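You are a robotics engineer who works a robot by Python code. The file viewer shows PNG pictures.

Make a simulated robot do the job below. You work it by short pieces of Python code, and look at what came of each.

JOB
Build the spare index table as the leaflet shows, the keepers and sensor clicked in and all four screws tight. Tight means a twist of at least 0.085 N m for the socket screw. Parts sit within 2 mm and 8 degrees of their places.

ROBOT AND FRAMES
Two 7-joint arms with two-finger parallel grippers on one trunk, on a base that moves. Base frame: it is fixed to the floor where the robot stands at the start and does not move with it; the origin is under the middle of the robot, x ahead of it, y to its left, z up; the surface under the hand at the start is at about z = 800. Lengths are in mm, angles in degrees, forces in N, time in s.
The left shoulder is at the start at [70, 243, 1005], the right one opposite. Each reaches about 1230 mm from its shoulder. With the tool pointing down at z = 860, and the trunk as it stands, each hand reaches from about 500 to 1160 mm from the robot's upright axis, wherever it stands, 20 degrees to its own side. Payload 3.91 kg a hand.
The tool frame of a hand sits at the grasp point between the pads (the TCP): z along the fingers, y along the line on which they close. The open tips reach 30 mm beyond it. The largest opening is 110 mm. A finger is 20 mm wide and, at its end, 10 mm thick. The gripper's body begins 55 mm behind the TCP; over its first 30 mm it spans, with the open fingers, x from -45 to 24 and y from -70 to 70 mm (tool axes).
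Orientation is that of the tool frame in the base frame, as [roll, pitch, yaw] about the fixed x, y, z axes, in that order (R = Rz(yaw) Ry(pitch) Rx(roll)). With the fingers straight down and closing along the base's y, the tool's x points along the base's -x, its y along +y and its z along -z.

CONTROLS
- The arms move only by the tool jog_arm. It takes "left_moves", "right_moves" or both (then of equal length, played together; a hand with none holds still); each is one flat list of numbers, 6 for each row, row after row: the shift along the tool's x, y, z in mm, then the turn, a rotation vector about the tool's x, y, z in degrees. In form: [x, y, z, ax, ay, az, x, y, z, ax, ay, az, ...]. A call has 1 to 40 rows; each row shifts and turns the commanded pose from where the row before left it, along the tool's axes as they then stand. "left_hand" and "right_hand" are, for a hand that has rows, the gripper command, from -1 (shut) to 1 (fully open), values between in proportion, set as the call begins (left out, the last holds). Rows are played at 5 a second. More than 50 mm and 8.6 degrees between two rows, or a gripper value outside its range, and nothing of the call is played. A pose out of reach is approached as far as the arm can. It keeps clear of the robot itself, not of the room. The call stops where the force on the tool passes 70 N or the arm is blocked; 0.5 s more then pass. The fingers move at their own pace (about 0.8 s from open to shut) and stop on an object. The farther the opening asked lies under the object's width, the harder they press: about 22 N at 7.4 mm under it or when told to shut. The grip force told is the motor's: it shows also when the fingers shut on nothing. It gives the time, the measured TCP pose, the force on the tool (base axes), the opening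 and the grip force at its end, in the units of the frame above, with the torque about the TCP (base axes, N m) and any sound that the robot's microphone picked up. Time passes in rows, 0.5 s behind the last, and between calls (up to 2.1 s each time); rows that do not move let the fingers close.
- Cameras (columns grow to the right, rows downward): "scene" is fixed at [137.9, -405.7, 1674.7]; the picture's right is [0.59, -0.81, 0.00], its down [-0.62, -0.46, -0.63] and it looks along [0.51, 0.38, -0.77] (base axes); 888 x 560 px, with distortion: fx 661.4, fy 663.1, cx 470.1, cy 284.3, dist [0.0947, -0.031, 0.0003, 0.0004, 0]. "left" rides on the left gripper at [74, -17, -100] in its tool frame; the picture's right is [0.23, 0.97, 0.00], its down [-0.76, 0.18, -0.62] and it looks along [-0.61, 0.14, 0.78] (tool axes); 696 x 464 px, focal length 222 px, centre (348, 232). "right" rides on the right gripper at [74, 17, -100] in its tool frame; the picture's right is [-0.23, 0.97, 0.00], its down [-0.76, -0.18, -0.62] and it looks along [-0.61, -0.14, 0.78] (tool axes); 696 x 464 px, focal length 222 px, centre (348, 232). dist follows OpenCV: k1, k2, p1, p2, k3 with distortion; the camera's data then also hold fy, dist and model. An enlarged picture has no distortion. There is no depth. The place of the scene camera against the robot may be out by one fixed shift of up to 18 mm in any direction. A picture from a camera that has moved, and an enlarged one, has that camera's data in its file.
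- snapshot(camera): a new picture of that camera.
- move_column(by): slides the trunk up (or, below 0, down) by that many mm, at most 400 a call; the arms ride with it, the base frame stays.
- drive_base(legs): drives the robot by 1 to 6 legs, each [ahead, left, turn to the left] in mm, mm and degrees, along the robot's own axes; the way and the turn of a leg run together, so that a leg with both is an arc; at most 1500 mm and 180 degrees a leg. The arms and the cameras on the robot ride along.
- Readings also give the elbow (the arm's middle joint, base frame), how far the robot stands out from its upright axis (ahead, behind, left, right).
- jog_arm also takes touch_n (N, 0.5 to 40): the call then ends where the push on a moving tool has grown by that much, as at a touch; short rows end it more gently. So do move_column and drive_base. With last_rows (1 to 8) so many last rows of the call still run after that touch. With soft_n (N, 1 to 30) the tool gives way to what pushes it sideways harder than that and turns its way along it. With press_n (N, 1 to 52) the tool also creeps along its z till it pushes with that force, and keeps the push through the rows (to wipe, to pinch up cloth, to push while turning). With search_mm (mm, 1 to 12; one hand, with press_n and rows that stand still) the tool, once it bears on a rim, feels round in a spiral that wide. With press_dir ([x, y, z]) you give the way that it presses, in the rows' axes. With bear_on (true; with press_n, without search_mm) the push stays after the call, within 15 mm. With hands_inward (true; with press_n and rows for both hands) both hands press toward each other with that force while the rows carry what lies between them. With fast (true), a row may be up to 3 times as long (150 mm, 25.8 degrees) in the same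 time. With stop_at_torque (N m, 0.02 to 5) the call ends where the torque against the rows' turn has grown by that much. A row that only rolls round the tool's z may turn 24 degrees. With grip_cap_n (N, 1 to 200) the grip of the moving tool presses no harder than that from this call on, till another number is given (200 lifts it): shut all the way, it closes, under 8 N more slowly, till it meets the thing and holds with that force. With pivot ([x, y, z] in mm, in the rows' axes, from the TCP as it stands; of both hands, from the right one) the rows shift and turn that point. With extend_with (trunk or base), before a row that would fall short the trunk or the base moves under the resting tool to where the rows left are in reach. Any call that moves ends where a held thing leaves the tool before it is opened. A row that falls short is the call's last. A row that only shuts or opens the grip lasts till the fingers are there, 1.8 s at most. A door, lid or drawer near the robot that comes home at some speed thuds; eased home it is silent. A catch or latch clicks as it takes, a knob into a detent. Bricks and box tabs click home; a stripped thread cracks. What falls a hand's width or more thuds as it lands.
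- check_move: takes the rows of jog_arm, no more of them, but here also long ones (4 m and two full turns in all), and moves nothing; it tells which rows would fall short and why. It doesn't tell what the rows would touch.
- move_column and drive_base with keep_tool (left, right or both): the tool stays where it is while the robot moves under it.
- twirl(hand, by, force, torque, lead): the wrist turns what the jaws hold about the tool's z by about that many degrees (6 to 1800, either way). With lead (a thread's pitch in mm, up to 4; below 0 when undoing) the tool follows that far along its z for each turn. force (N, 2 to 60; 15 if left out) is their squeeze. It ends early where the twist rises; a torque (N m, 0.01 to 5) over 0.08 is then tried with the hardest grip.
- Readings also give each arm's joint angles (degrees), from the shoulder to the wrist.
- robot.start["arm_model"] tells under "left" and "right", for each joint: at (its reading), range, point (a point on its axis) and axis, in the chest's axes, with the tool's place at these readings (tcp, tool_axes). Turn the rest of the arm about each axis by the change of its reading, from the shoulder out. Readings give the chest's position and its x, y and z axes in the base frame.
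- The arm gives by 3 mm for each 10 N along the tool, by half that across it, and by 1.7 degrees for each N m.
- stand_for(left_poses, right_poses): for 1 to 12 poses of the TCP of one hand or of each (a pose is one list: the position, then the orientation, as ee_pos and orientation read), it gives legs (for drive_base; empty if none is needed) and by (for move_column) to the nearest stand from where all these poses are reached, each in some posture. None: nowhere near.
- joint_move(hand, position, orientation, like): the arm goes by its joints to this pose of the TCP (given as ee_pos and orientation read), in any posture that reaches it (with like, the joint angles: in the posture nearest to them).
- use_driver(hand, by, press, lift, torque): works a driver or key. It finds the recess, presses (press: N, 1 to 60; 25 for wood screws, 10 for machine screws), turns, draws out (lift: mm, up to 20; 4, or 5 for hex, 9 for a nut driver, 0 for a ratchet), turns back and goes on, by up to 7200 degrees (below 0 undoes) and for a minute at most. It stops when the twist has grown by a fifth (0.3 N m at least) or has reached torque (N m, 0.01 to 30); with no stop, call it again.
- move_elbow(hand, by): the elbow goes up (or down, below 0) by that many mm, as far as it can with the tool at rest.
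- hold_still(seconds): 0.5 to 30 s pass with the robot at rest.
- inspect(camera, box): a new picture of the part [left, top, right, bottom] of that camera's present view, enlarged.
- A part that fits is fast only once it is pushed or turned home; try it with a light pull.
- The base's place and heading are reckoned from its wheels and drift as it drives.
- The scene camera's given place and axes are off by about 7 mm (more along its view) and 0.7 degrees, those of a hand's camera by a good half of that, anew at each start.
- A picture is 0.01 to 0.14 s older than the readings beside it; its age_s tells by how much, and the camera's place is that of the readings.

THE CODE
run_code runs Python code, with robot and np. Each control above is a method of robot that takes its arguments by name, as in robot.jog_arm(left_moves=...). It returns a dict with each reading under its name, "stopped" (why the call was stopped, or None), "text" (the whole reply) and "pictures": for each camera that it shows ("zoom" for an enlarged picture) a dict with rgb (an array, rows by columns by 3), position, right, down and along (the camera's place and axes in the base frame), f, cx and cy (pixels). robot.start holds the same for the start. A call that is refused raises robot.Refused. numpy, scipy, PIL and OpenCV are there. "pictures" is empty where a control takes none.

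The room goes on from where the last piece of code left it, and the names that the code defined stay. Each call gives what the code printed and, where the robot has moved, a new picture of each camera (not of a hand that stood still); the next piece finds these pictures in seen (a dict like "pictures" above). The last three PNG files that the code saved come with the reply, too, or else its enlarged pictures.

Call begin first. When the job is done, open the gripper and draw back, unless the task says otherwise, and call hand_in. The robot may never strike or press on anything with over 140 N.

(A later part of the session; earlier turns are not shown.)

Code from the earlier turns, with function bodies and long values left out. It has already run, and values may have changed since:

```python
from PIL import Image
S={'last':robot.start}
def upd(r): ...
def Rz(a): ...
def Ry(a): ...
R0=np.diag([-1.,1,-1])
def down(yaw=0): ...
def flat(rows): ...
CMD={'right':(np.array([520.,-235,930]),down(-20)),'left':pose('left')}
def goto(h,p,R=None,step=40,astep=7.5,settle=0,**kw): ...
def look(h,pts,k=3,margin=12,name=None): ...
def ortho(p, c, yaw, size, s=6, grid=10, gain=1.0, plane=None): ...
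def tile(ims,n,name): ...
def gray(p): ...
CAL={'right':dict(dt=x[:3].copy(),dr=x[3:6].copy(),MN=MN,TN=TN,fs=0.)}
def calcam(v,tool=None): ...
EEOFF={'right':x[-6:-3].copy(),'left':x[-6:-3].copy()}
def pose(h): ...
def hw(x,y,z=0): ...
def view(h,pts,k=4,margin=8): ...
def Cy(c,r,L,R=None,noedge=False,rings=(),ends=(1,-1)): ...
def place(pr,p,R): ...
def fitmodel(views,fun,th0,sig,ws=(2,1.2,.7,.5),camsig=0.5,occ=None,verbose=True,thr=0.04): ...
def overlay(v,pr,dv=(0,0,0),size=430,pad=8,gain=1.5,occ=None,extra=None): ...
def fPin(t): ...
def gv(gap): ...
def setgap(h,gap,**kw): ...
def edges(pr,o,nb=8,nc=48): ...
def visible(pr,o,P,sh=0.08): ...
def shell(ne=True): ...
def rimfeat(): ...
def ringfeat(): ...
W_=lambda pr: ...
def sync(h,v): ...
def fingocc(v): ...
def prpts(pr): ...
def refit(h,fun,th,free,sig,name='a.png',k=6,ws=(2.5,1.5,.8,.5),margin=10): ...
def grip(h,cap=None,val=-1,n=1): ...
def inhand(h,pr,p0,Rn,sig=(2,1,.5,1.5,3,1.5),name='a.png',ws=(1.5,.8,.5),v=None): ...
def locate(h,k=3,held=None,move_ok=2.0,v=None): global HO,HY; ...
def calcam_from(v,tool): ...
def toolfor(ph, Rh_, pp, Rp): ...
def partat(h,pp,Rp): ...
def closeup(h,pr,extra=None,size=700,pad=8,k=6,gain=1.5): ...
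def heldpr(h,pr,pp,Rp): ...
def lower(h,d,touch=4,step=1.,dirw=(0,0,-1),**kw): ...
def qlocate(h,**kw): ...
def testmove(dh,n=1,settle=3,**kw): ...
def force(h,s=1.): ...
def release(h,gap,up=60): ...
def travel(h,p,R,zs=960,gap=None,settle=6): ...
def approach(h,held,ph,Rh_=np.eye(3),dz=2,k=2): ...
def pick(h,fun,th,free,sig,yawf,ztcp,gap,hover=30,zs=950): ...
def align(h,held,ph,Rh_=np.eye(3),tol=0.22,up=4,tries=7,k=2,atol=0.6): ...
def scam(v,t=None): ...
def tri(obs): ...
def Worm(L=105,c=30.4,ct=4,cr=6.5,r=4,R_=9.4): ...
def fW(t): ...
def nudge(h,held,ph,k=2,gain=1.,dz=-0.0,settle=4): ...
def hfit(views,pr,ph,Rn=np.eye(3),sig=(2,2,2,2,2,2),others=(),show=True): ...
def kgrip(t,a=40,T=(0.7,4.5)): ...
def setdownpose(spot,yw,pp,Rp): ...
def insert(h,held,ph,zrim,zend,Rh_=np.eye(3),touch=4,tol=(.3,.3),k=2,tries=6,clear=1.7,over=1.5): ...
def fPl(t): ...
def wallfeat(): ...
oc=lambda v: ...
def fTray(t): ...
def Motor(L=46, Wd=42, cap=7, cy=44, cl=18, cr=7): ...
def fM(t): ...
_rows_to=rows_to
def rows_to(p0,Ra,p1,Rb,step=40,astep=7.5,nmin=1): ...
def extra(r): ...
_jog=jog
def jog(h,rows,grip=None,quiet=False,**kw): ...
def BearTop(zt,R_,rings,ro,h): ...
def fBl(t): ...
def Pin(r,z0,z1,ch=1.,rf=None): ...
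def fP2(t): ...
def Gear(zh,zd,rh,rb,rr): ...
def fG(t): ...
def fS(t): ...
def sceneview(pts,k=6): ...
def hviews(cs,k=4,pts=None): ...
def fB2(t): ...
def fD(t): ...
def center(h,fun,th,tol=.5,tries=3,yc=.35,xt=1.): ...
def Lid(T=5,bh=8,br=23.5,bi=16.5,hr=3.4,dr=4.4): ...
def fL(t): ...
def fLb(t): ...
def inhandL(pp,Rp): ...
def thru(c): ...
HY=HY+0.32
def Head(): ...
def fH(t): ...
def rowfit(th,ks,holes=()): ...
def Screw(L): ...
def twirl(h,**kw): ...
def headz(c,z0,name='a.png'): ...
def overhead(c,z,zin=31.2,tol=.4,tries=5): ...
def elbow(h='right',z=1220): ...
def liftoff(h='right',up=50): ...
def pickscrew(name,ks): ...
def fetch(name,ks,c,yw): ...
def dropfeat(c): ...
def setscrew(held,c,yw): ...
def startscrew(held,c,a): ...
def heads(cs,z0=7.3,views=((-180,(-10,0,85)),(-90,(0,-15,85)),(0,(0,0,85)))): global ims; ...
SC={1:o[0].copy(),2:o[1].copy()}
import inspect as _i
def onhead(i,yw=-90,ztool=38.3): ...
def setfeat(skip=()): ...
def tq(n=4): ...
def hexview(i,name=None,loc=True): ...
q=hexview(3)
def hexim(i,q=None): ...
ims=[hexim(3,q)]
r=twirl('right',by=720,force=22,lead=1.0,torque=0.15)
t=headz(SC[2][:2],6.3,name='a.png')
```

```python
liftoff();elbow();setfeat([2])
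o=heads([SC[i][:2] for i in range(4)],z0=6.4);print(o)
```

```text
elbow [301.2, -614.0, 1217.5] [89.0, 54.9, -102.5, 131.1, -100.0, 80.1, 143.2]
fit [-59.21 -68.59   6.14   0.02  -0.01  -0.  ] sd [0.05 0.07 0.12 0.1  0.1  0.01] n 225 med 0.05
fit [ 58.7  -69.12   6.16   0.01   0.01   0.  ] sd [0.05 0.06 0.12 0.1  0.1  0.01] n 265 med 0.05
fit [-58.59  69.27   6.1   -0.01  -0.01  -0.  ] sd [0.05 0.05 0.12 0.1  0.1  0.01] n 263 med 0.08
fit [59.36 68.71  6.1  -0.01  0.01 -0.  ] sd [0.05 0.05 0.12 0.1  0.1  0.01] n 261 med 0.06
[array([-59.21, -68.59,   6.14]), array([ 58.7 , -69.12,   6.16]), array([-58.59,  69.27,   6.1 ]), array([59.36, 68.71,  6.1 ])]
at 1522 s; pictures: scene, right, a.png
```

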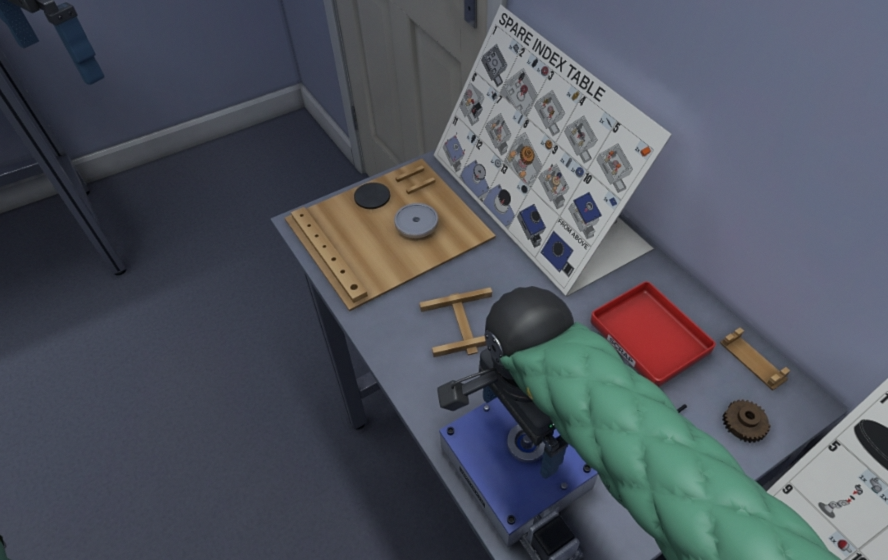

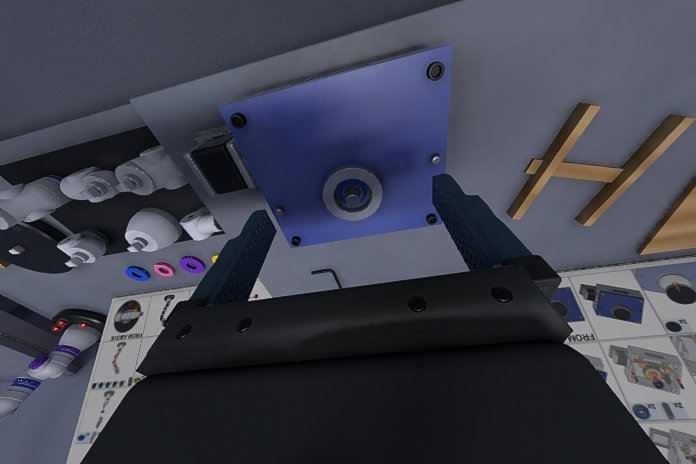

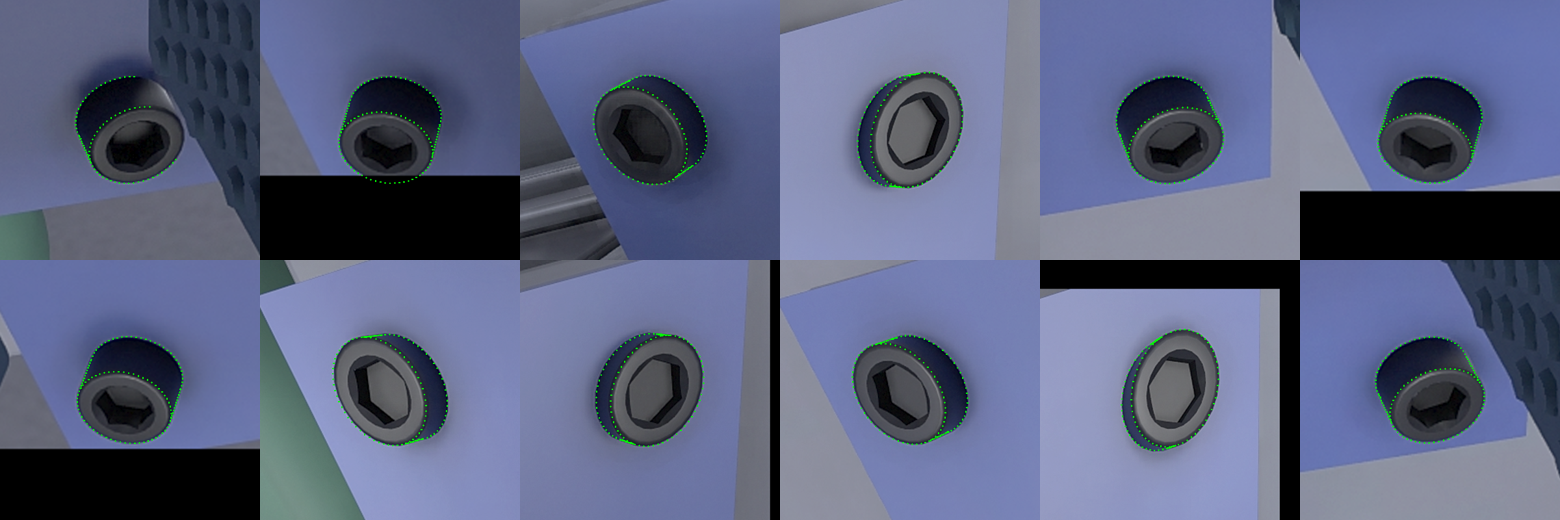

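```python
for i in range(4): SC[i]=np.r_[o[i][:2],6.1]
setfeat()
KV=[]
for yw,p in ((HY-90,(650,-385,900)),(HY-180,(625,-360,900))):
    travel('right',np.array(p,float),down(yw),zs=930,gap=110)
    KV.append(view('right',[(600,-335,805),(600,-395,805),(725,-395,805),(725,-335,805)],5,8))
tile([ortho(v,(660,-365,805),0,(140,80),s=6,gain=1.3) for v in KV],2,'a.png')
```

```text
right pos [649.9, -385.1, 901.0] ori [179.7, 0.1, 68.9] F [-1.4, 0.4, -0.5] T [0.01, -0.01, 0.02] gap 109.5 gf 0.0
 t 1526.4 stopped: None
right pos [624.2, -359.5, 901.1] ori [179.9, -0.2, -20.9] F [-0.1, -0.7, 0.1] T [0.0, 0.01, -0.02] gap 109.5 gf 0.0
 t 1530.9 stopped: None
at 1531 s; pictures: scene, right, a.png
```

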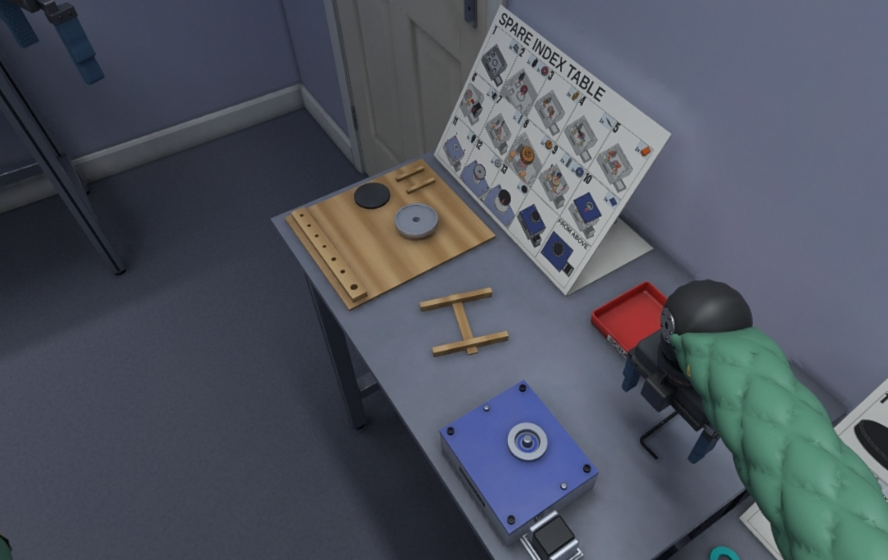

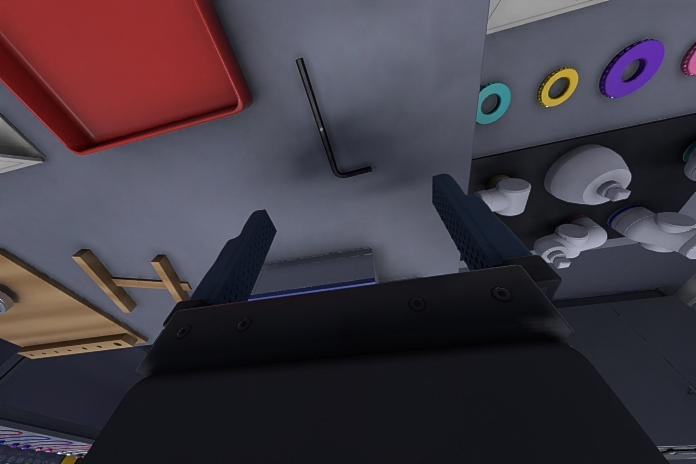

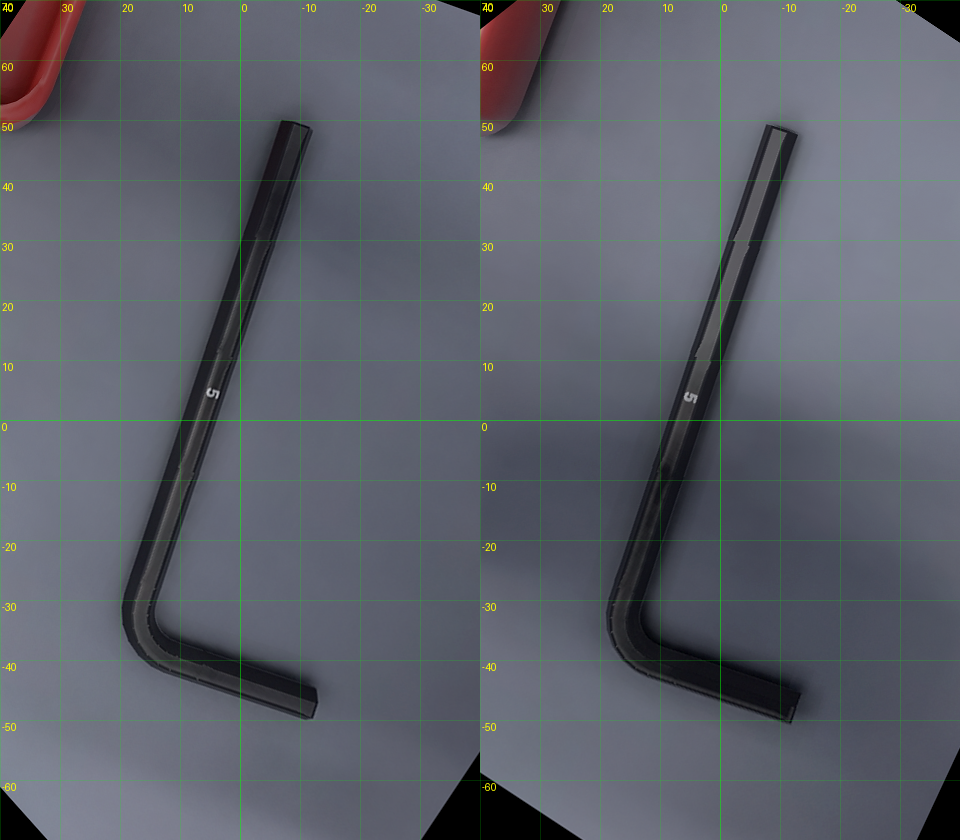

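```python
def Key(L=91.,Ls=32.5,r=2.72): return [Cy([0,0,(9+L)/2],r,L-9,ends=(1,)),Cy([(9+Ls)/2,0,0],r,Ls-9,R=Ry(90),ends=(1,))]
def Rkey(a): 
    z=Rz(a)[:,0];x=-Rz(a)[:,1];return np.c_[x,np.cross(z,x),z]
fK=lambda t:place(Key(t[4],t[5]),t[:3],Rkey(t[3]))
tk=fitmodel(KV,fK,[622,-346,805,-18.2,91,32.5],[2,2,1,2,2,2],camsig=.5,occ=fingocc)
tile([overlay(v,fK(tk),size=600,occ=fingocc,gain=1.5) for v in KV],2,'a.png')
KEY0=tk.copy();KL,KS=tk[4:6]
print(pose('left'),CMD['left'],EEOFF,S['last']['left_joint angles'])
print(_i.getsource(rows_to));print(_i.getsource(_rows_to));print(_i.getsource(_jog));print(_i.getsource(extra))
for j in robot.start['arm_model']['left']['joints'] if 'joints' in robot.start['arm_model']['left'] else [robot.start['arm_model']['left']]: print(j)
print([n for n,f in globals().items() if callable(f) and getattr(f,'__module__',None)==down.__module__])
```

```text
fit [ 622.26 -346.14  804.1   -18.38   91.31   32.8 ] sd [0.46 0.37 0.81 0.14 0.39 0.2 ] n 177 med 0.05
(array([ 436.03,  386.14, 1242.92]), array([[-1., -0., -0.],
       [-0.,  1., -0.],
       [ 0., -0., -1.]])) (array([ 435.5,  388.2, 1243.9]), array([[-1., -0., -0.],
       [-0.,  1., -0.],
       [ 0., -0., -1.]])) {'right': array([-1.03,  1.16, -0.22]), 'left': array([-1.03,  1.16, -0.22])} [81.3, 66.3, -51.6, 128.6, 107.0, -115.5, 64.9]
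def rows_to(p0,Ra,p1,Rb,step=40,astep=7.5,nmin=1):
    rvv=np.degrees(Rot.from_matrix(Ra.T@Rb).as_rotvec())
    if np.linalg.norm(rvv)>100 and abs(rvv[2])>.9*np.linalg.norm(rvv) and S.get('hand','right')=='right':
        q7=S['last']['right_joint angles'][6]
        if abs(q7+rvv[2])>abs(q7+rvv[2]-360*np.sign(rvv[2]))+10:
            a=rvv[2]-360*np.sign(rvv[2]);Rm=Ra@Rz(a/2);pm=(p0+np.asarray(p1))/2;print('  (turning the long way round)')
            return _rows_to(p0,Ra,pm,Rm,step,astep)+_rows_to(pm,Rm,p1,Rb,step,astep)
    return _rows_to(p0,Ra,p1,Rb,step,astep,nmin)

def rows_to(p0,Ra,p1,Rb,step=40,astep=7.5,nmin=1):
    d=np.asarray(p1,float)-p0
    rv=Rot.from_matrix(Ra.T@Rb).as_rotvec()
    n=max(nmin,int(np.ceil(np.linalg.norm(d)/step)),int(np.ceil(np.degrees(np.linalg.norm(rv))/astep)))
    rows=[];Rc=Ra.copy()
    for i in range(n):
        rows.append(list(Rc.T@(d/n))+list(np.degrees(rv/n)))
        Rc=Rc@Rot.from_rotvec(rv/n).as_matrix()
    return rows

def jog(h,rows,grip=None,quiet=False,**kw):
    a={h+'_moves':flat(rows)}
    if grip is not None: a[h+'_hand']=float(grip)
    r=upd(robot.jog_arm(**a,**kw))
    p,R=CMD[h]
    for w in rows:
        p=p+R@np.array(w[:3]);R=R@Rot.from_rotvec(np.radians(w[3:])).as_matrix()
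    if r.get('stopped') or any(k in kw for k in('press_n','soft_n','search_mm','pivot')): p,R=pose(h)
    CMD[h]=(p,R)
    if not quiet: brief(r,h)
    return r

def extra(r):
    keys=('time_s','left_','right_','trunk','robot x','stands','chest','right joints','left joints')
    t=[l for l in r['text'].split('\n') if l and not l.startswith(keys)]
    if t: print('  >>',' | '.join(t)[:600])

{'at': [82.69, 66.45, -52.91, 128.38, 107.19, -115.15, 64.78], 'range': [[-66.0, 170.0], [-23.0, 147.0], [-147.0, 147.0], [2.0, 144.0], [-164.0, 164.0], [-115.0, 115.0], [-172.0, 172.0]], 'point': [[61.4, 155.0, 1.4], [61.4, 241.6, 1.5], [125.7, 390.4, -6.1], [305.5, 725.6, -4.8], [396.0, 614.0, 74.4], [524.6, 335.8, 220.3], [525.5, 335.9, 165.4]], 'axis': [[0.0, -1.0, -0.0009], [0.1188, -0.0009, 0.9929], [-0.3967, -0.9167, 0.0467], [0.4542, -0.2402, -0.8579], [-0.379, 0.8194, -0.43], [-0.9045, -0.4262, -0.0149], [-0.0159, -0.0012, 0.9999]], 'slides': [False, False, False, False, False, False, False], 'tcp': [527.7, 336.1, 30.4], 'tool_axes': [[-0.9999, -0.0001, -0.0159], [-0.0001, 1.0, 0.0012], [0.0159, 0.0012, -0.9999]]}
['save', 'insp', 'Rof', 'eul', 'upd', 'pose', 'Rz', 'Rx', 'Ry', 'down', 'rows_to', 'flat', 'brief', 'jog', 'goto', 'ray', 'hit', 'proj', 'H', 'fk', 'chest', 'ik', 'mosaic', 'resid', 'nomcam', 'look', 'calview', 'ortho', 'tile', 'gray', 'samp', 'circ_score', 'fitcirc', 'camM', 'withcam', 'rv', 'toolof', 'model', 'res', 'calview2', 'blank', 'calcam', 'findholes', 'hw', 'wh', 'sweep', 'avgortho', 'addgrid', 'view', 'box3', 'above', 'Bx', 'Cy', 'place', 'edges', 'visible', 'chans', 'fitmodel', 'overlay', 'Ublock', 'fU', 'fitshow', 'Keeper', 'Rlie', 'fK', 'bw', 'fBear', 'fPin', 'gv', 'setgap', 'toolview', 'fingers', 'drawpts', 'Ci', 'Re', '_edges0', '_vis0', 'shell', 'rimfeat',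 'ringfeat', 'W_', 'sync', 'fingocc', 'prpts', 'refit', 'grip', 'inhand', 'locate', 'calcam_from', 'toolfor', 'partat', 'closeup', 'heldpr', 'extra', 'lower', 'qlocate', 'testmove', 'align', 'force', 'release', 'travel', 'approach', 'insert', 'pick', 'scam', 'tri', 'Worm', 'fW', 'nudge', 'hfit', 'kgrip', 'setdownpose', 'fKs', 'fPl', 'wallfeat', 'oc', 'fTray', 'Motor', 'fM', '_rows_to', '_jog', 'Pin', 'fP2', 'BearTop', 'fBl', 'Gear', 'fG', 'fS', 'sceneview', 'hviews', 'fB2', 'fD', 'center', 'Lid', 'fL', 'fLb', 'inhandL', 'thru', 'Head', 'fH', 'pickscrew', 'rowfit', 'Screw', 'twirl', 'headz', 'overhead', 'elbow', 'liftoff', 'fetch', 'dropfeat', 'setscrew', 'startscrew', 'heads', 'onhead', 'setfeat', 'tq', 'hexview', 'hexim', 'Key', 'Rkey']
at 1531 s; pictures: a.png
```

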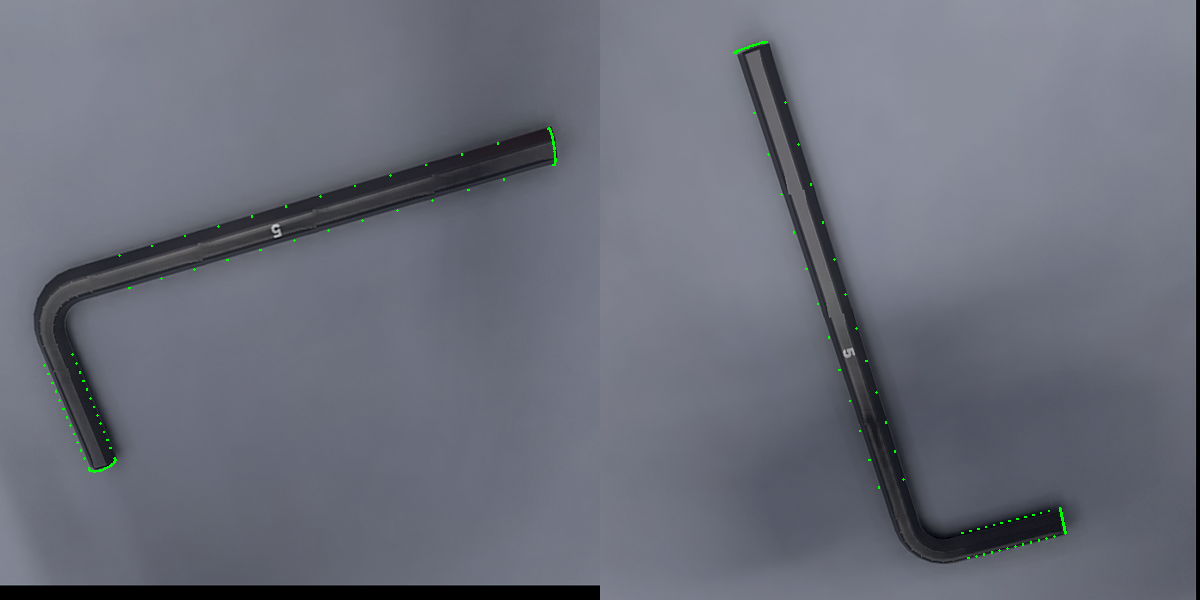

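```python
travel('right',np.array([430,-470,1080.]),down(HY-90),zs=1000,gap=110);print(S['last']['right_joint angles'],S['last']['right_elbow'])
def chk(h,poses):
    p0,Ra=CMD[h];rows=[]
    for p,R in poses:
        rows+=_rows_to(p0,Ra,p,R,150,25);p0,Ra=np.array(p,float),R
    r=robot.check_move(**{h+'_moves':flat(rows)});print(len(rows),r['text'][:700])
GK=60
pk=KEY0[:3]+Rkey(KEY0[3])[:,2]*GK;a=KEY0[3]
def Rleft(b): # key upright, left z horizontal toward heading b, camera on top
    z=Rz(b)[:,0];x=np.array([0,0,1.]);return np.c_[x,np.cross(z,x),z]
for b,ph in ((-60,(520,-40,1000)),(-90,(560,-60,1000)),(-45,(560,-60,1000))):
    chk('left',[((560,0,1050),down(a)),(np.r_[pk[:2],1000],down(a)),(np.r_[pk[:2],833],down(a)),(np.r_[pk[:2],980],down(a)),(ph,down(a)),(ph,Rleft(b))])
```

```text
right pos [429.1, -468.0, 1082.5] ori [179.9, -0.1, 68.8] F [-0.4, 0.0, 0.4] T [0.0, 0.0, -0.01] gap 109.5 gf 0.0
 t 1536.4 stopped: None
[98.8, 89.9, -92.6, 126.2, -86.5, 94.7, -32.2] [-3.6, -732.3, 1228.3]
20 every row is in reach
19 every row is in reach
20 every row is in reach
at 1536 s; pictures: scene, right
```

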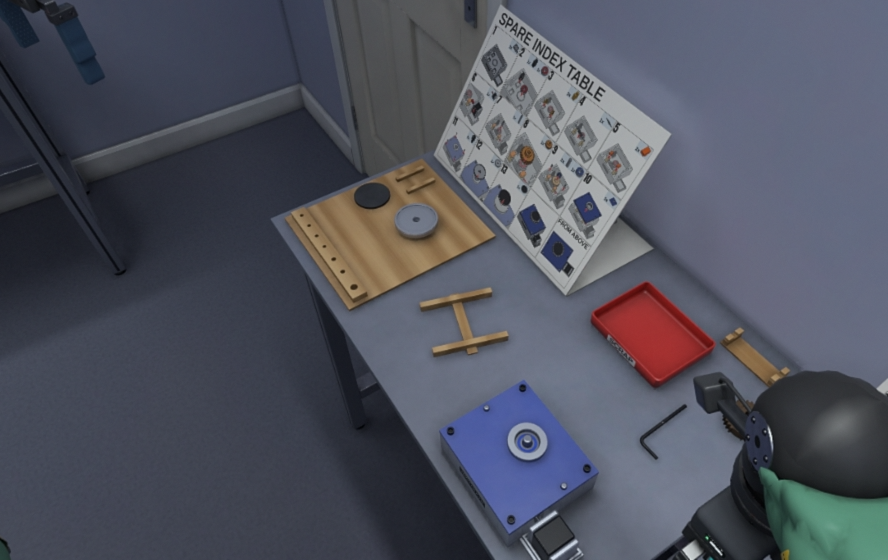

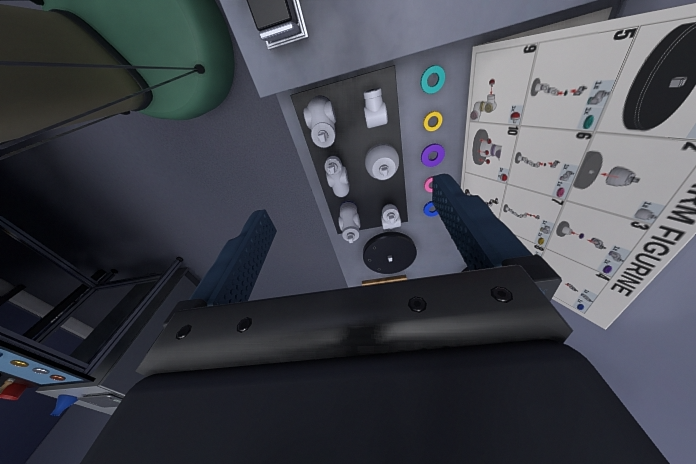

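```python
CMD['left']=(np.array([436.,387.,1243.4]),CMD['left'][1])
r=goto('left',np.array([540,0,1080.]),down(a),step=30);extra(r);print(r['left_joint angles'],r['left_elbow'])
r=goto('left',np.r_[pk[:2],960],down(a),step=30,settle=3,grip=gv(30));extra(r);print(r['left_joint angles'],r['left_elbow'])
print(CAL.keys(),CAL['right'],pk)
```

```text
left pos [537.0, 2.5, 1082.0] ori [-180.0, 0.1, 161.8] F [-0.6, 0.2, 0.7] T [-0.01, 0.01, 0.0] gap 110.0 gf 0.1
 t 1540.6 stopped: None
[88.2, 26.0, -82.2, 112.7, 90.7, -96.8, 68.4] [462.3, 496.5, 1216.4]
left pos [678.7, -365.3, 958.8] ori [179.6, 0.0, 161.6] F [0.0, 0.4, 0.5] T [-0.01, -0.03, 0.04] gap 29.9 gf 0.0
 t 1544.9 stopped: None
[83.9, -17.2, -88.3, 52.9, 82.7, -89.0, 51.5] [463.8, 97.4, 1168.4]
dict_keys(['right']) {'dt': array([4.25, 1.72, 1.59]), 'dr': array([-0.07, -0.1 , -0.64]), 'MN': array([[-0.23, -0.76, -0.61],
       [ 0.97, -0.18, -0.14],
       [-0.  , -0.62,  0.78]]), 'TN': array([  73.33,   17.49, -101.  ]), 'fs': np.float64(0.00038389082875940487)} [ 679.2  -365.06  804.1 ]
at 1545 s; pictures: scene, left
```

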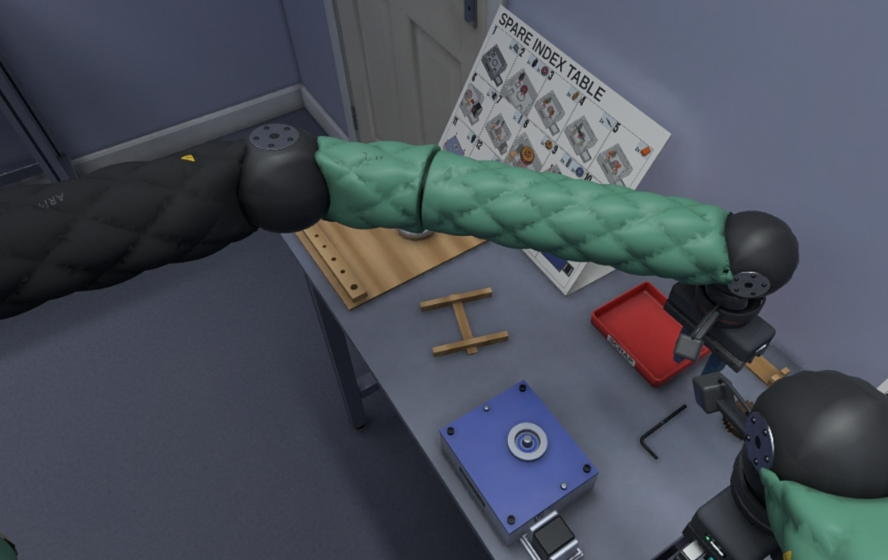

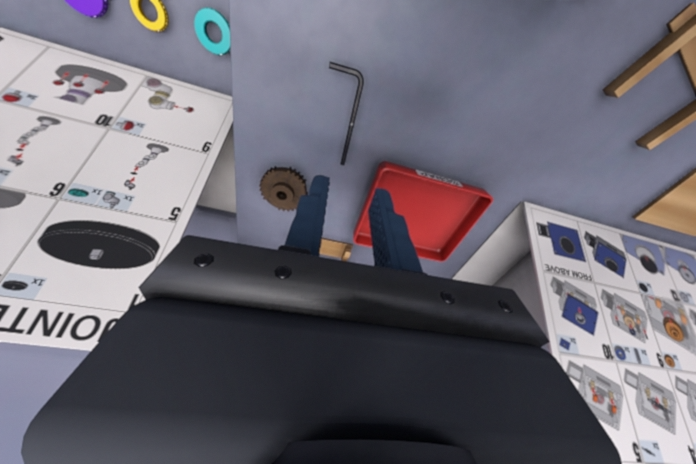

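```python
r=goto('left',np.r_[pk[:2],870],down(a),step=15,grip=gv(22));extra(r)
r=goto('left',np.r_[pk[:2],844],down(a),step=5,settle=4,touch_n=4);extra(r);print(r['left_joint angles'],r['left_elbow'])
z=robot.inspect(camera='left',box=[270,110,430,270]);Image.fromarray(z['pictures']['zoom']['rgb']).save('a.png')
z2=robot.inspect(camera='scene',box=[620,370,730,470]);Image.fromarray(z2['pictures']['zoom']['rgb']).save('b.png')
```

```text
left pos [679.2, -363.3, 870.0] ori [179.6, -0.1, 161.6] F [0.0, -1.0, -1.3] T [0.02, -0.01, 0.02] gap 21.7 gf 0.1
 t 1546.6 stopped: None
left pos [679.9, -362.0, 842.7] ori [179.6, -0.1, 161.6] F [0.6, 0.0, -0.6] T [-0.01, 0.01, 0.02] gap 21.7 gf 0.0
 t 1548.7 stopped: None
[76.7, -18.5, -92.2, 48.2, 78.7, -83.0, 49.2] [448.6, 85.4, 1108.8]
at 1549 s; pictures: scene, left, a.png, b.png
```

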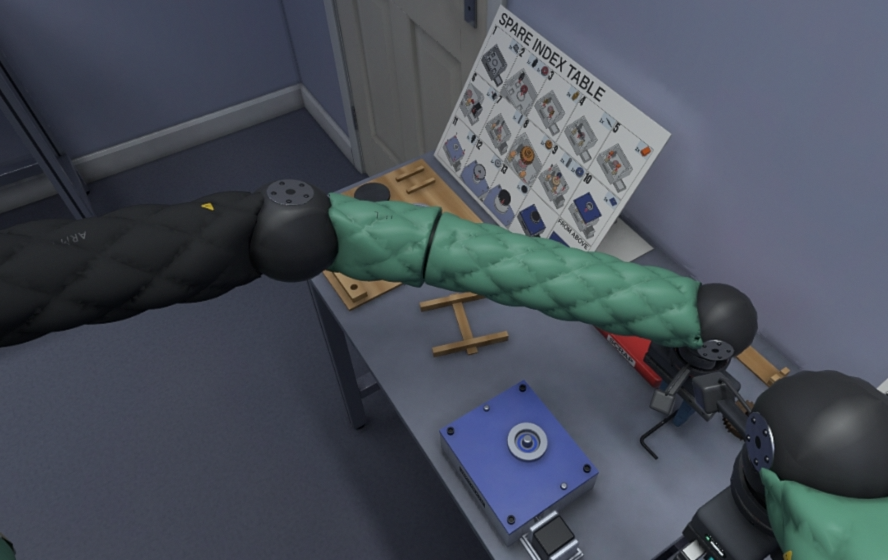

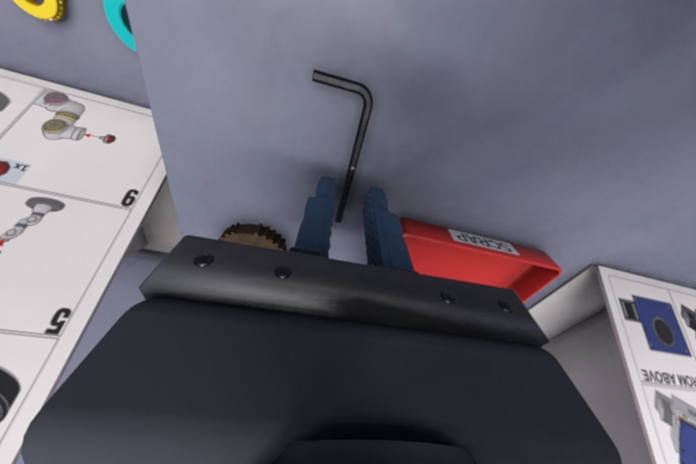

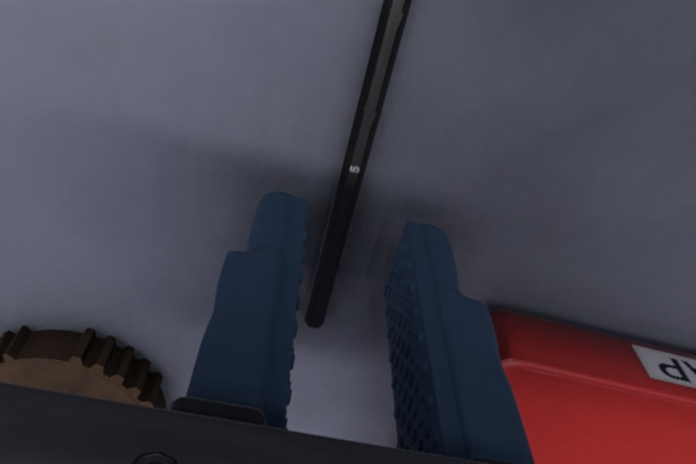

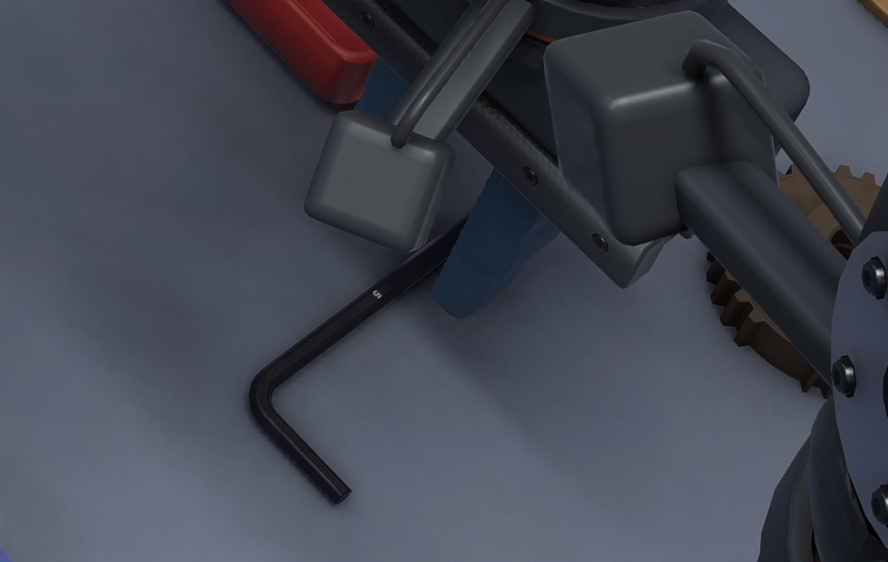

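```python
r=jog('left',[[0,-1.8,0,0,0,0],[0]*6,[0]*6],quiet=True)
r=lower('left',16,touch=3.5,step=1);force('left',.5)
LTOUCH=pose('left');print(LTOUCH[0])
z=robot.inspect(camera='left',box=[290,140,410,240]);Image.fromarray(z['pictures']['zoom']['rgb']).save('a.png')
```

```text
left pos [677.6, -364.5, 830.4] ori [179.6, -0.1, 161.6] F [-0.1, -0.8, -0.3] T [-0.02, 0.0, 0.01] gap 22.1 gf 0.6
 t 1553.2 stopped: stopped in row 16 (left hand): the force on the tool changed by as much as was asked; the commanded pose now lies on the row's line, as far along as the tool got
  >> stopped in row 16 (left hand): the force on the tool changed by as much as was asked; the commanded pose now lies on the row's line, as far along as the tool got
  F [-0.9, -0.2, 0.4] T [0.0, -0.02, -0.03]
[ 678.73 -365.56  830.72]
at 1554 s; pictures: scene, left, a.png
```

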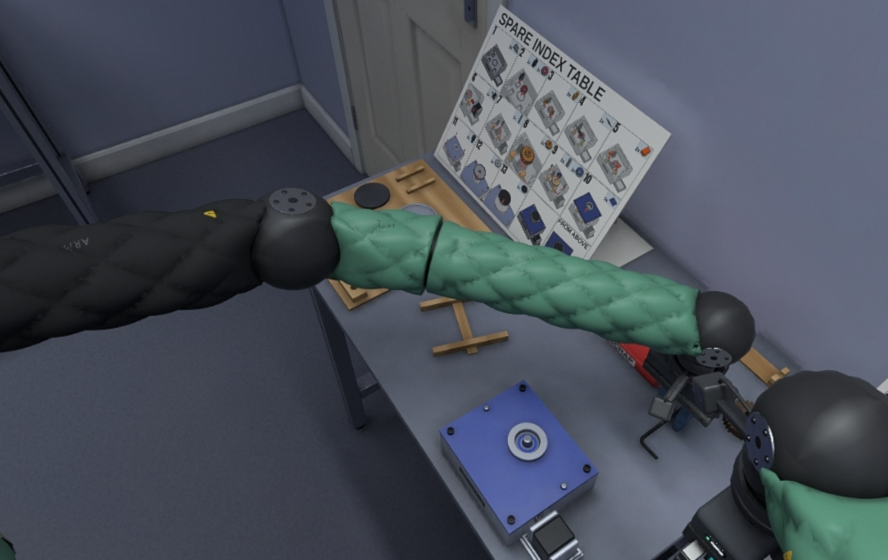

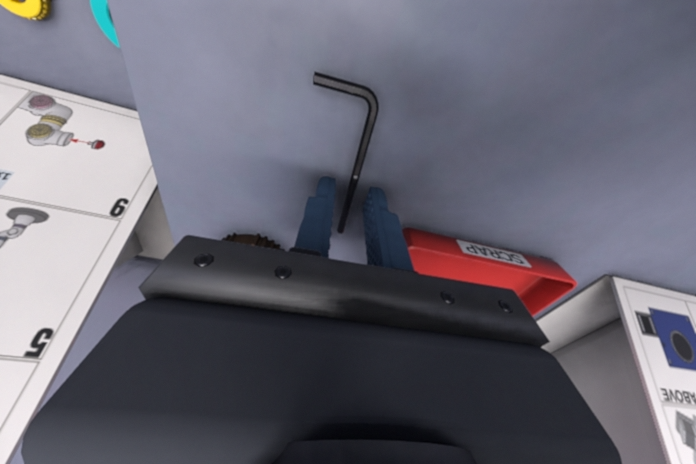

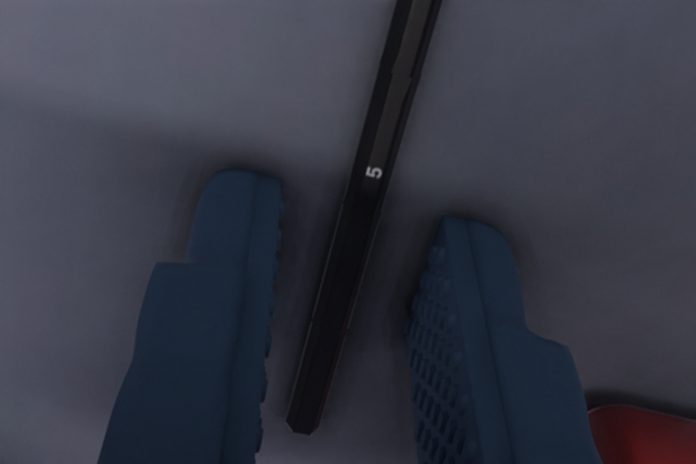

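```python
r=jog('left',[[0]*6]*6,grip=-1);extra(r);force('left',.5);LGRIP=pose('left')
z=robot.inspect(camera='left',box=[280,60,420,240]);i1=Image.fromarray(z['pictures']['zoom']['rgb'])
r=jog('left',[[0,0,-2,0,0,0]]*6+[[0]*6]*3);extra(r)
z=robot.inspect(camera='left',box=[280,60,420,240]);i2=Image.fromarray(z['pictures']['zoom']['rgb'])
tile([i1,i2],2,'a.png')
z2=robot.inspect(camera='scene',box=[620,370,730,470]);Image.fromarray(z2['pictures']['zoom']['rgb']).save('b.png')
```

```text
left pos [677.9, -364.6, 830.4] ori [179.7, 0.0, 161.5] F [0.1, 0.2, 0.1] T [0.0, -0.04, -0.03] gap 4.7 gf 21.9
 t 1555.3 stopped: None
  F [0.5, -0.3, 0.3] T [0.0, -0.04, 0.0]
left pos [677.4, -364.5, 842.2] ori [179.7, 0.0, 161.5] F [-0.5, -0.2, 0.4] T [-0.02, 0.02, -0.03] gap 4.7 gf 22.7
 t 1557.7 stopped: None
at 1558 s; pictures: scene, left, a.png, b.png
```

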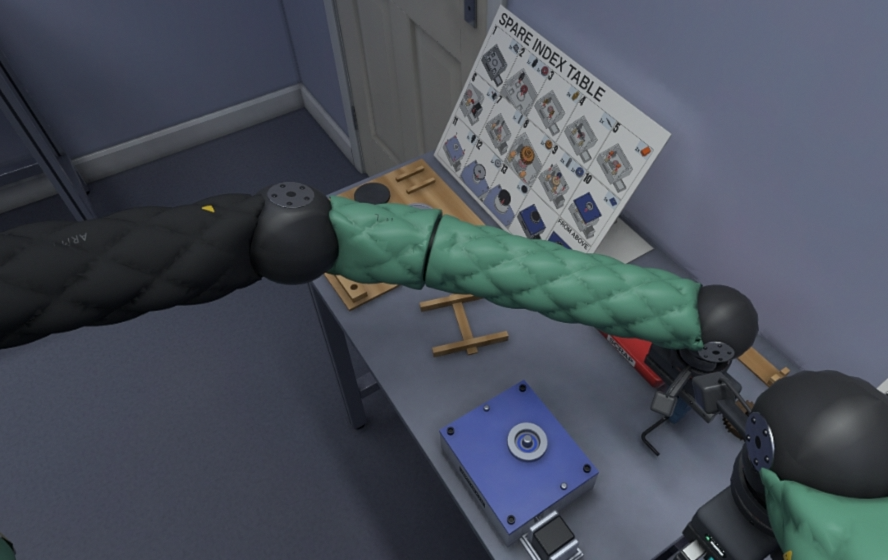

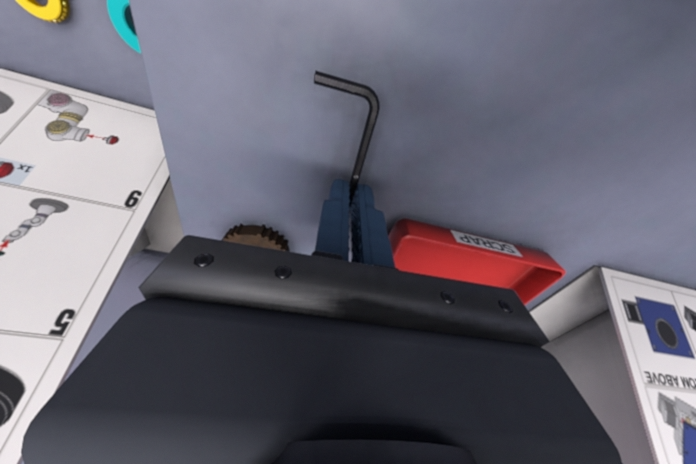

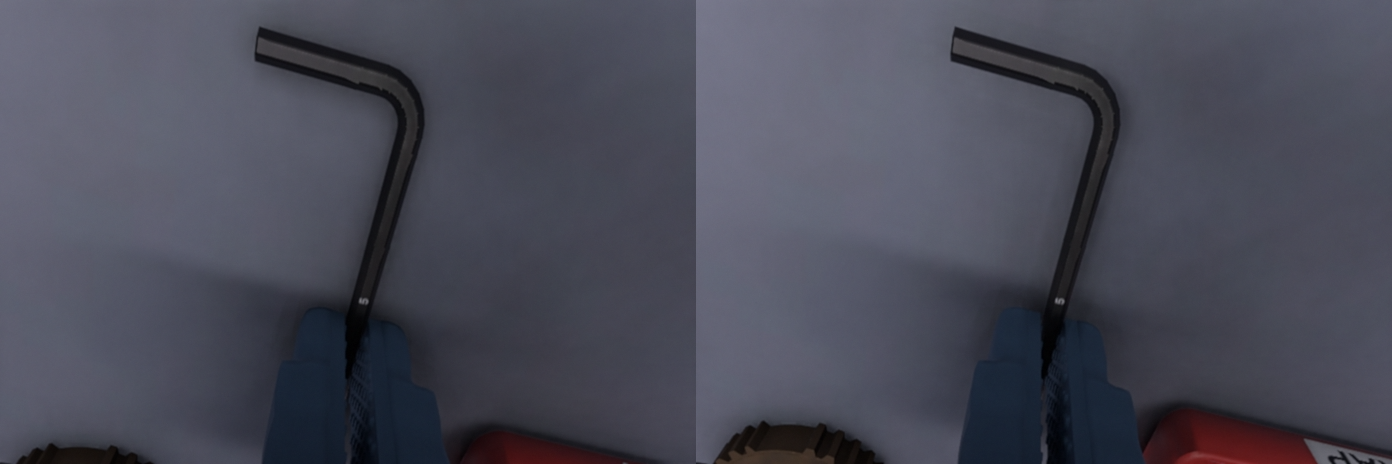

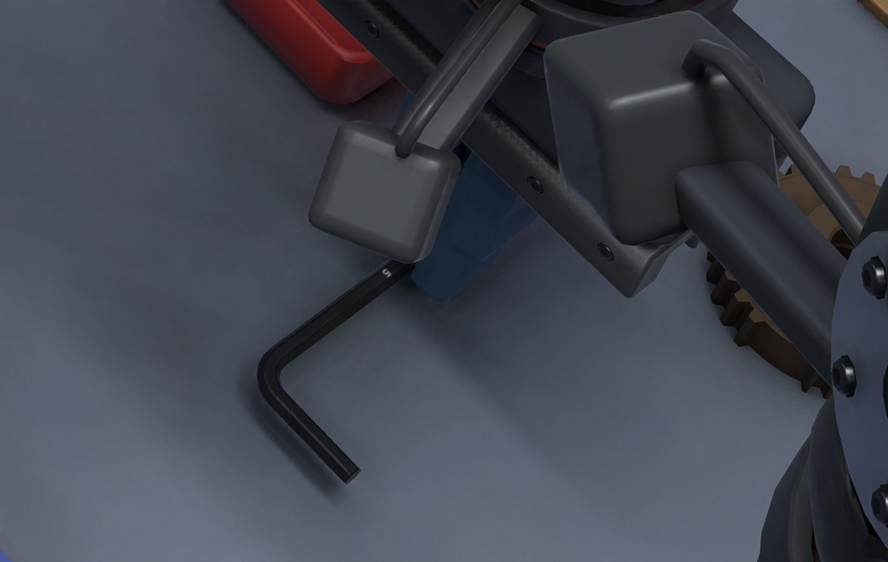

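```python
PH=np.array([540,-50,990.]);BH=-60
chk('left',[(np.r_[pk[:2],960],down(a)),(PH,down(a)),(PH,Rleft(BH))])
r=goto('left',np.r_[pk[:2],960],down(a),step=15);extra(r)
r=goto('left',PH,down(a),step=20);extra(r);print(r['left_joint angles'],r['left_elbow'])
rows=_rows_to(*CMD['left'],PH,Rleft(BH),20,6);print(len(rows),np.sum(rows,0))
r=jog('left',rows[:15]);extra(r);print(r['left_joint angles'],r['left_elbow'])
```

```text
11 every row is in reach
left pos [678.8, -363.6, 960.7] ori [-180.0, -0.2, 161.5] F [-0.1, 0.1, -0.1] T [0.03, 0.03, 0.0] gap 4.7 gf 22.2
 t 1559.9 stopped: None
left pos [538.1, -47.5, 989.5] ori [-179.7, 0.1, 161.6] F [0.1, -0.2, 0.0] T [0.0, -0.01, 0.02] gap 4.7 gf 21.8
 t 1564.0 stopped: None
[82.4, 21.2, -85.9, 109.6, 83.3, -93.0, 69.4] [473.5, 457.2, 1159.4]
26 [  -0.     -0.      0.    103.05   39.16 -103.05]
left pos [537.1, -47.2, 988.5] ori [-133.8, -44.8, -152.4] F [-0.2, -0.3, 0.4] T [0.04, 0.01, -0.03] gap 4.7 gf 22.0
 t 1568.3 stopped: None
[56.3, 34.2, -65.5, 114.1, 95.2, -49.8, 110.6] [355.4, 569.7, 979.1]
at 1568 s; pictures: scene, left
```

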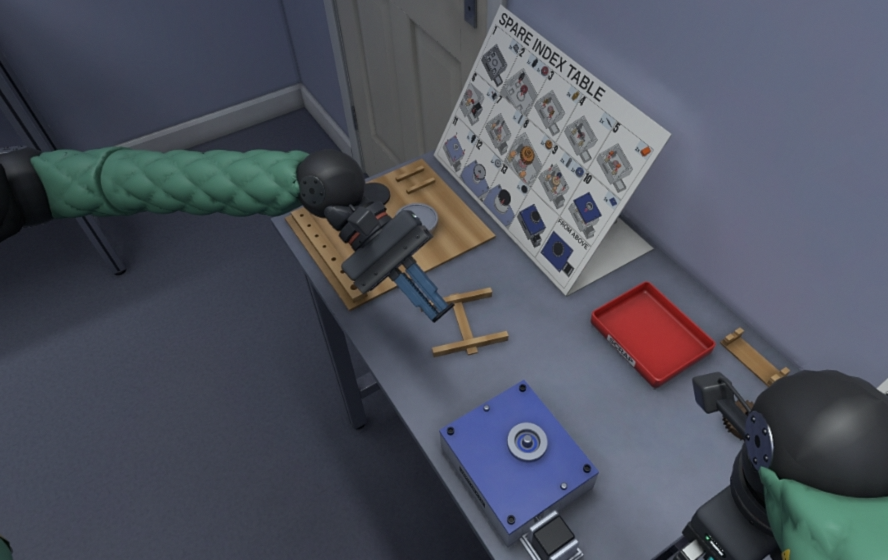

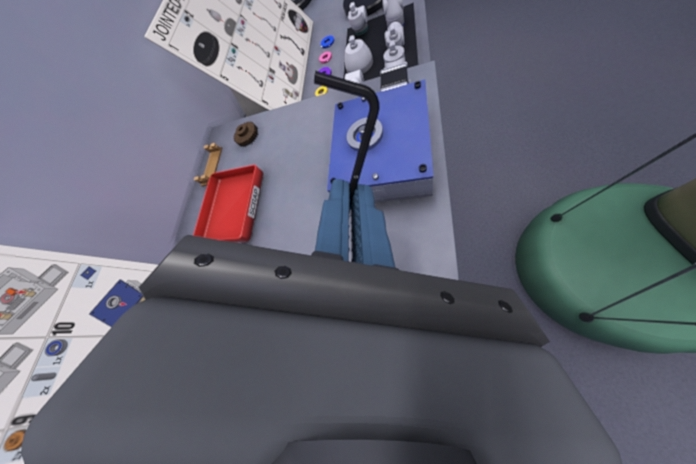

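```python
c0=CMD['left'];r=upd(robot.move_elbow(hand='left',by=120));extra(r);print(r['left_joint angles'],r['left_elbow'])
r=jog('left',rows[15:]+[[0]*6]*3);extra(r);print(r['left_joint angles'],r['left_elbow']);print(pose('left'),CMD['left'])
```

```text
[71.5, 37.6, -84.1, 114.0, 105.8, -36.1, 106.8] [386.7, 596.2, 1092.0]
left pos [536.9, -46.9, 988.5] ori [23.7, -89.7, 96.2] F [0.0, 0.3, -0.7] T [0.02, -0.02, 0.0] gap 4.7 gf 21.3
 t 1572.9 stopped: None
[21.2, 22.3, -40.6, 123.4, 44.8, -30.7, 172.3] [170.2, 476.2, 762.7]
(array([537.93, -48.06, 988.72]), array([[-0.  , -0.87,  0.5 ],
       [ 0.01, -0.5 , -0.87],
       [ 1.  ,  0.  ,  0.  ]])) (array([540., -50., 990.]), array([[ 0.  , -0.87,  0.5 ],
       [-0.  , -0.5 , -0.87],
       [ 1.  ,  0.  , -0.  ]]))
at 1573 s; pictures: scene, left
```

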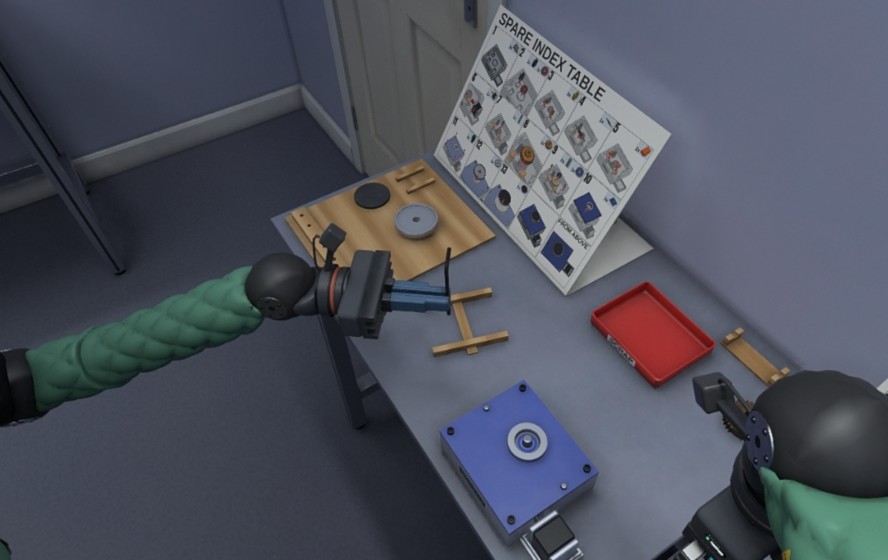

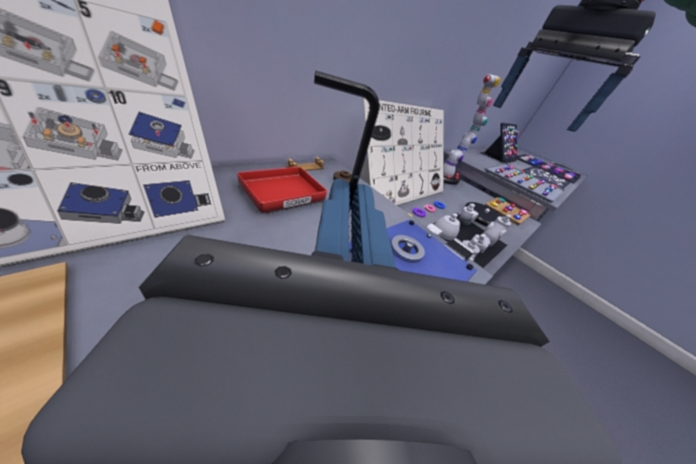

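```python
pl,Rl=CMD['left'];pc=pl+Rl@[GK,0,27.5];RK=down(-150)
chk('right',[((430,-470,1130),RK),(np.r_[pc[:2],1130],RK),(pc,RK)])
r=travel('right',pc+[0,0,60],RK,zs=1130,gap=34);print(r['right_joint angles'],r['right_elbow'])
KEYM=Key(KL,KS)
def keyview(k=5):
    p,R=CMD['right'];pts=[p+R@np.array(q) for q in ([-12,-12,-10],[45,12,-10],[45,-12,70],[-12,12,160],[-12,-12,160])]
    m=look('right',pts,k,8);gray(m);return calcam(m,(np.zeros(3),R0.copy()))
v=keyview();print(R0)
Image.fromarray(v['rgb']).save('a.png')
```

```text
6 every row is in reach
right pos [552.3, -72.1, 1112.3] ori [-179.9, 0.1, 30.2] F [1.0, -0.6, -0.2] T [-0.04, -0.02, 0.0] gap 33.6 gf 0.0
 t 1577.9 stopped: None
[96.6, 44.0, -88.4, 118.1, -83.2, 93.1, 44.3] [371.3, -538.8, 1275.7]
[[-1.  0.  0.]
 [ 0.  1.  0.]
 [ 0.  0. -1.]]
at 1578 s; pictures: scene, right, a.png
```

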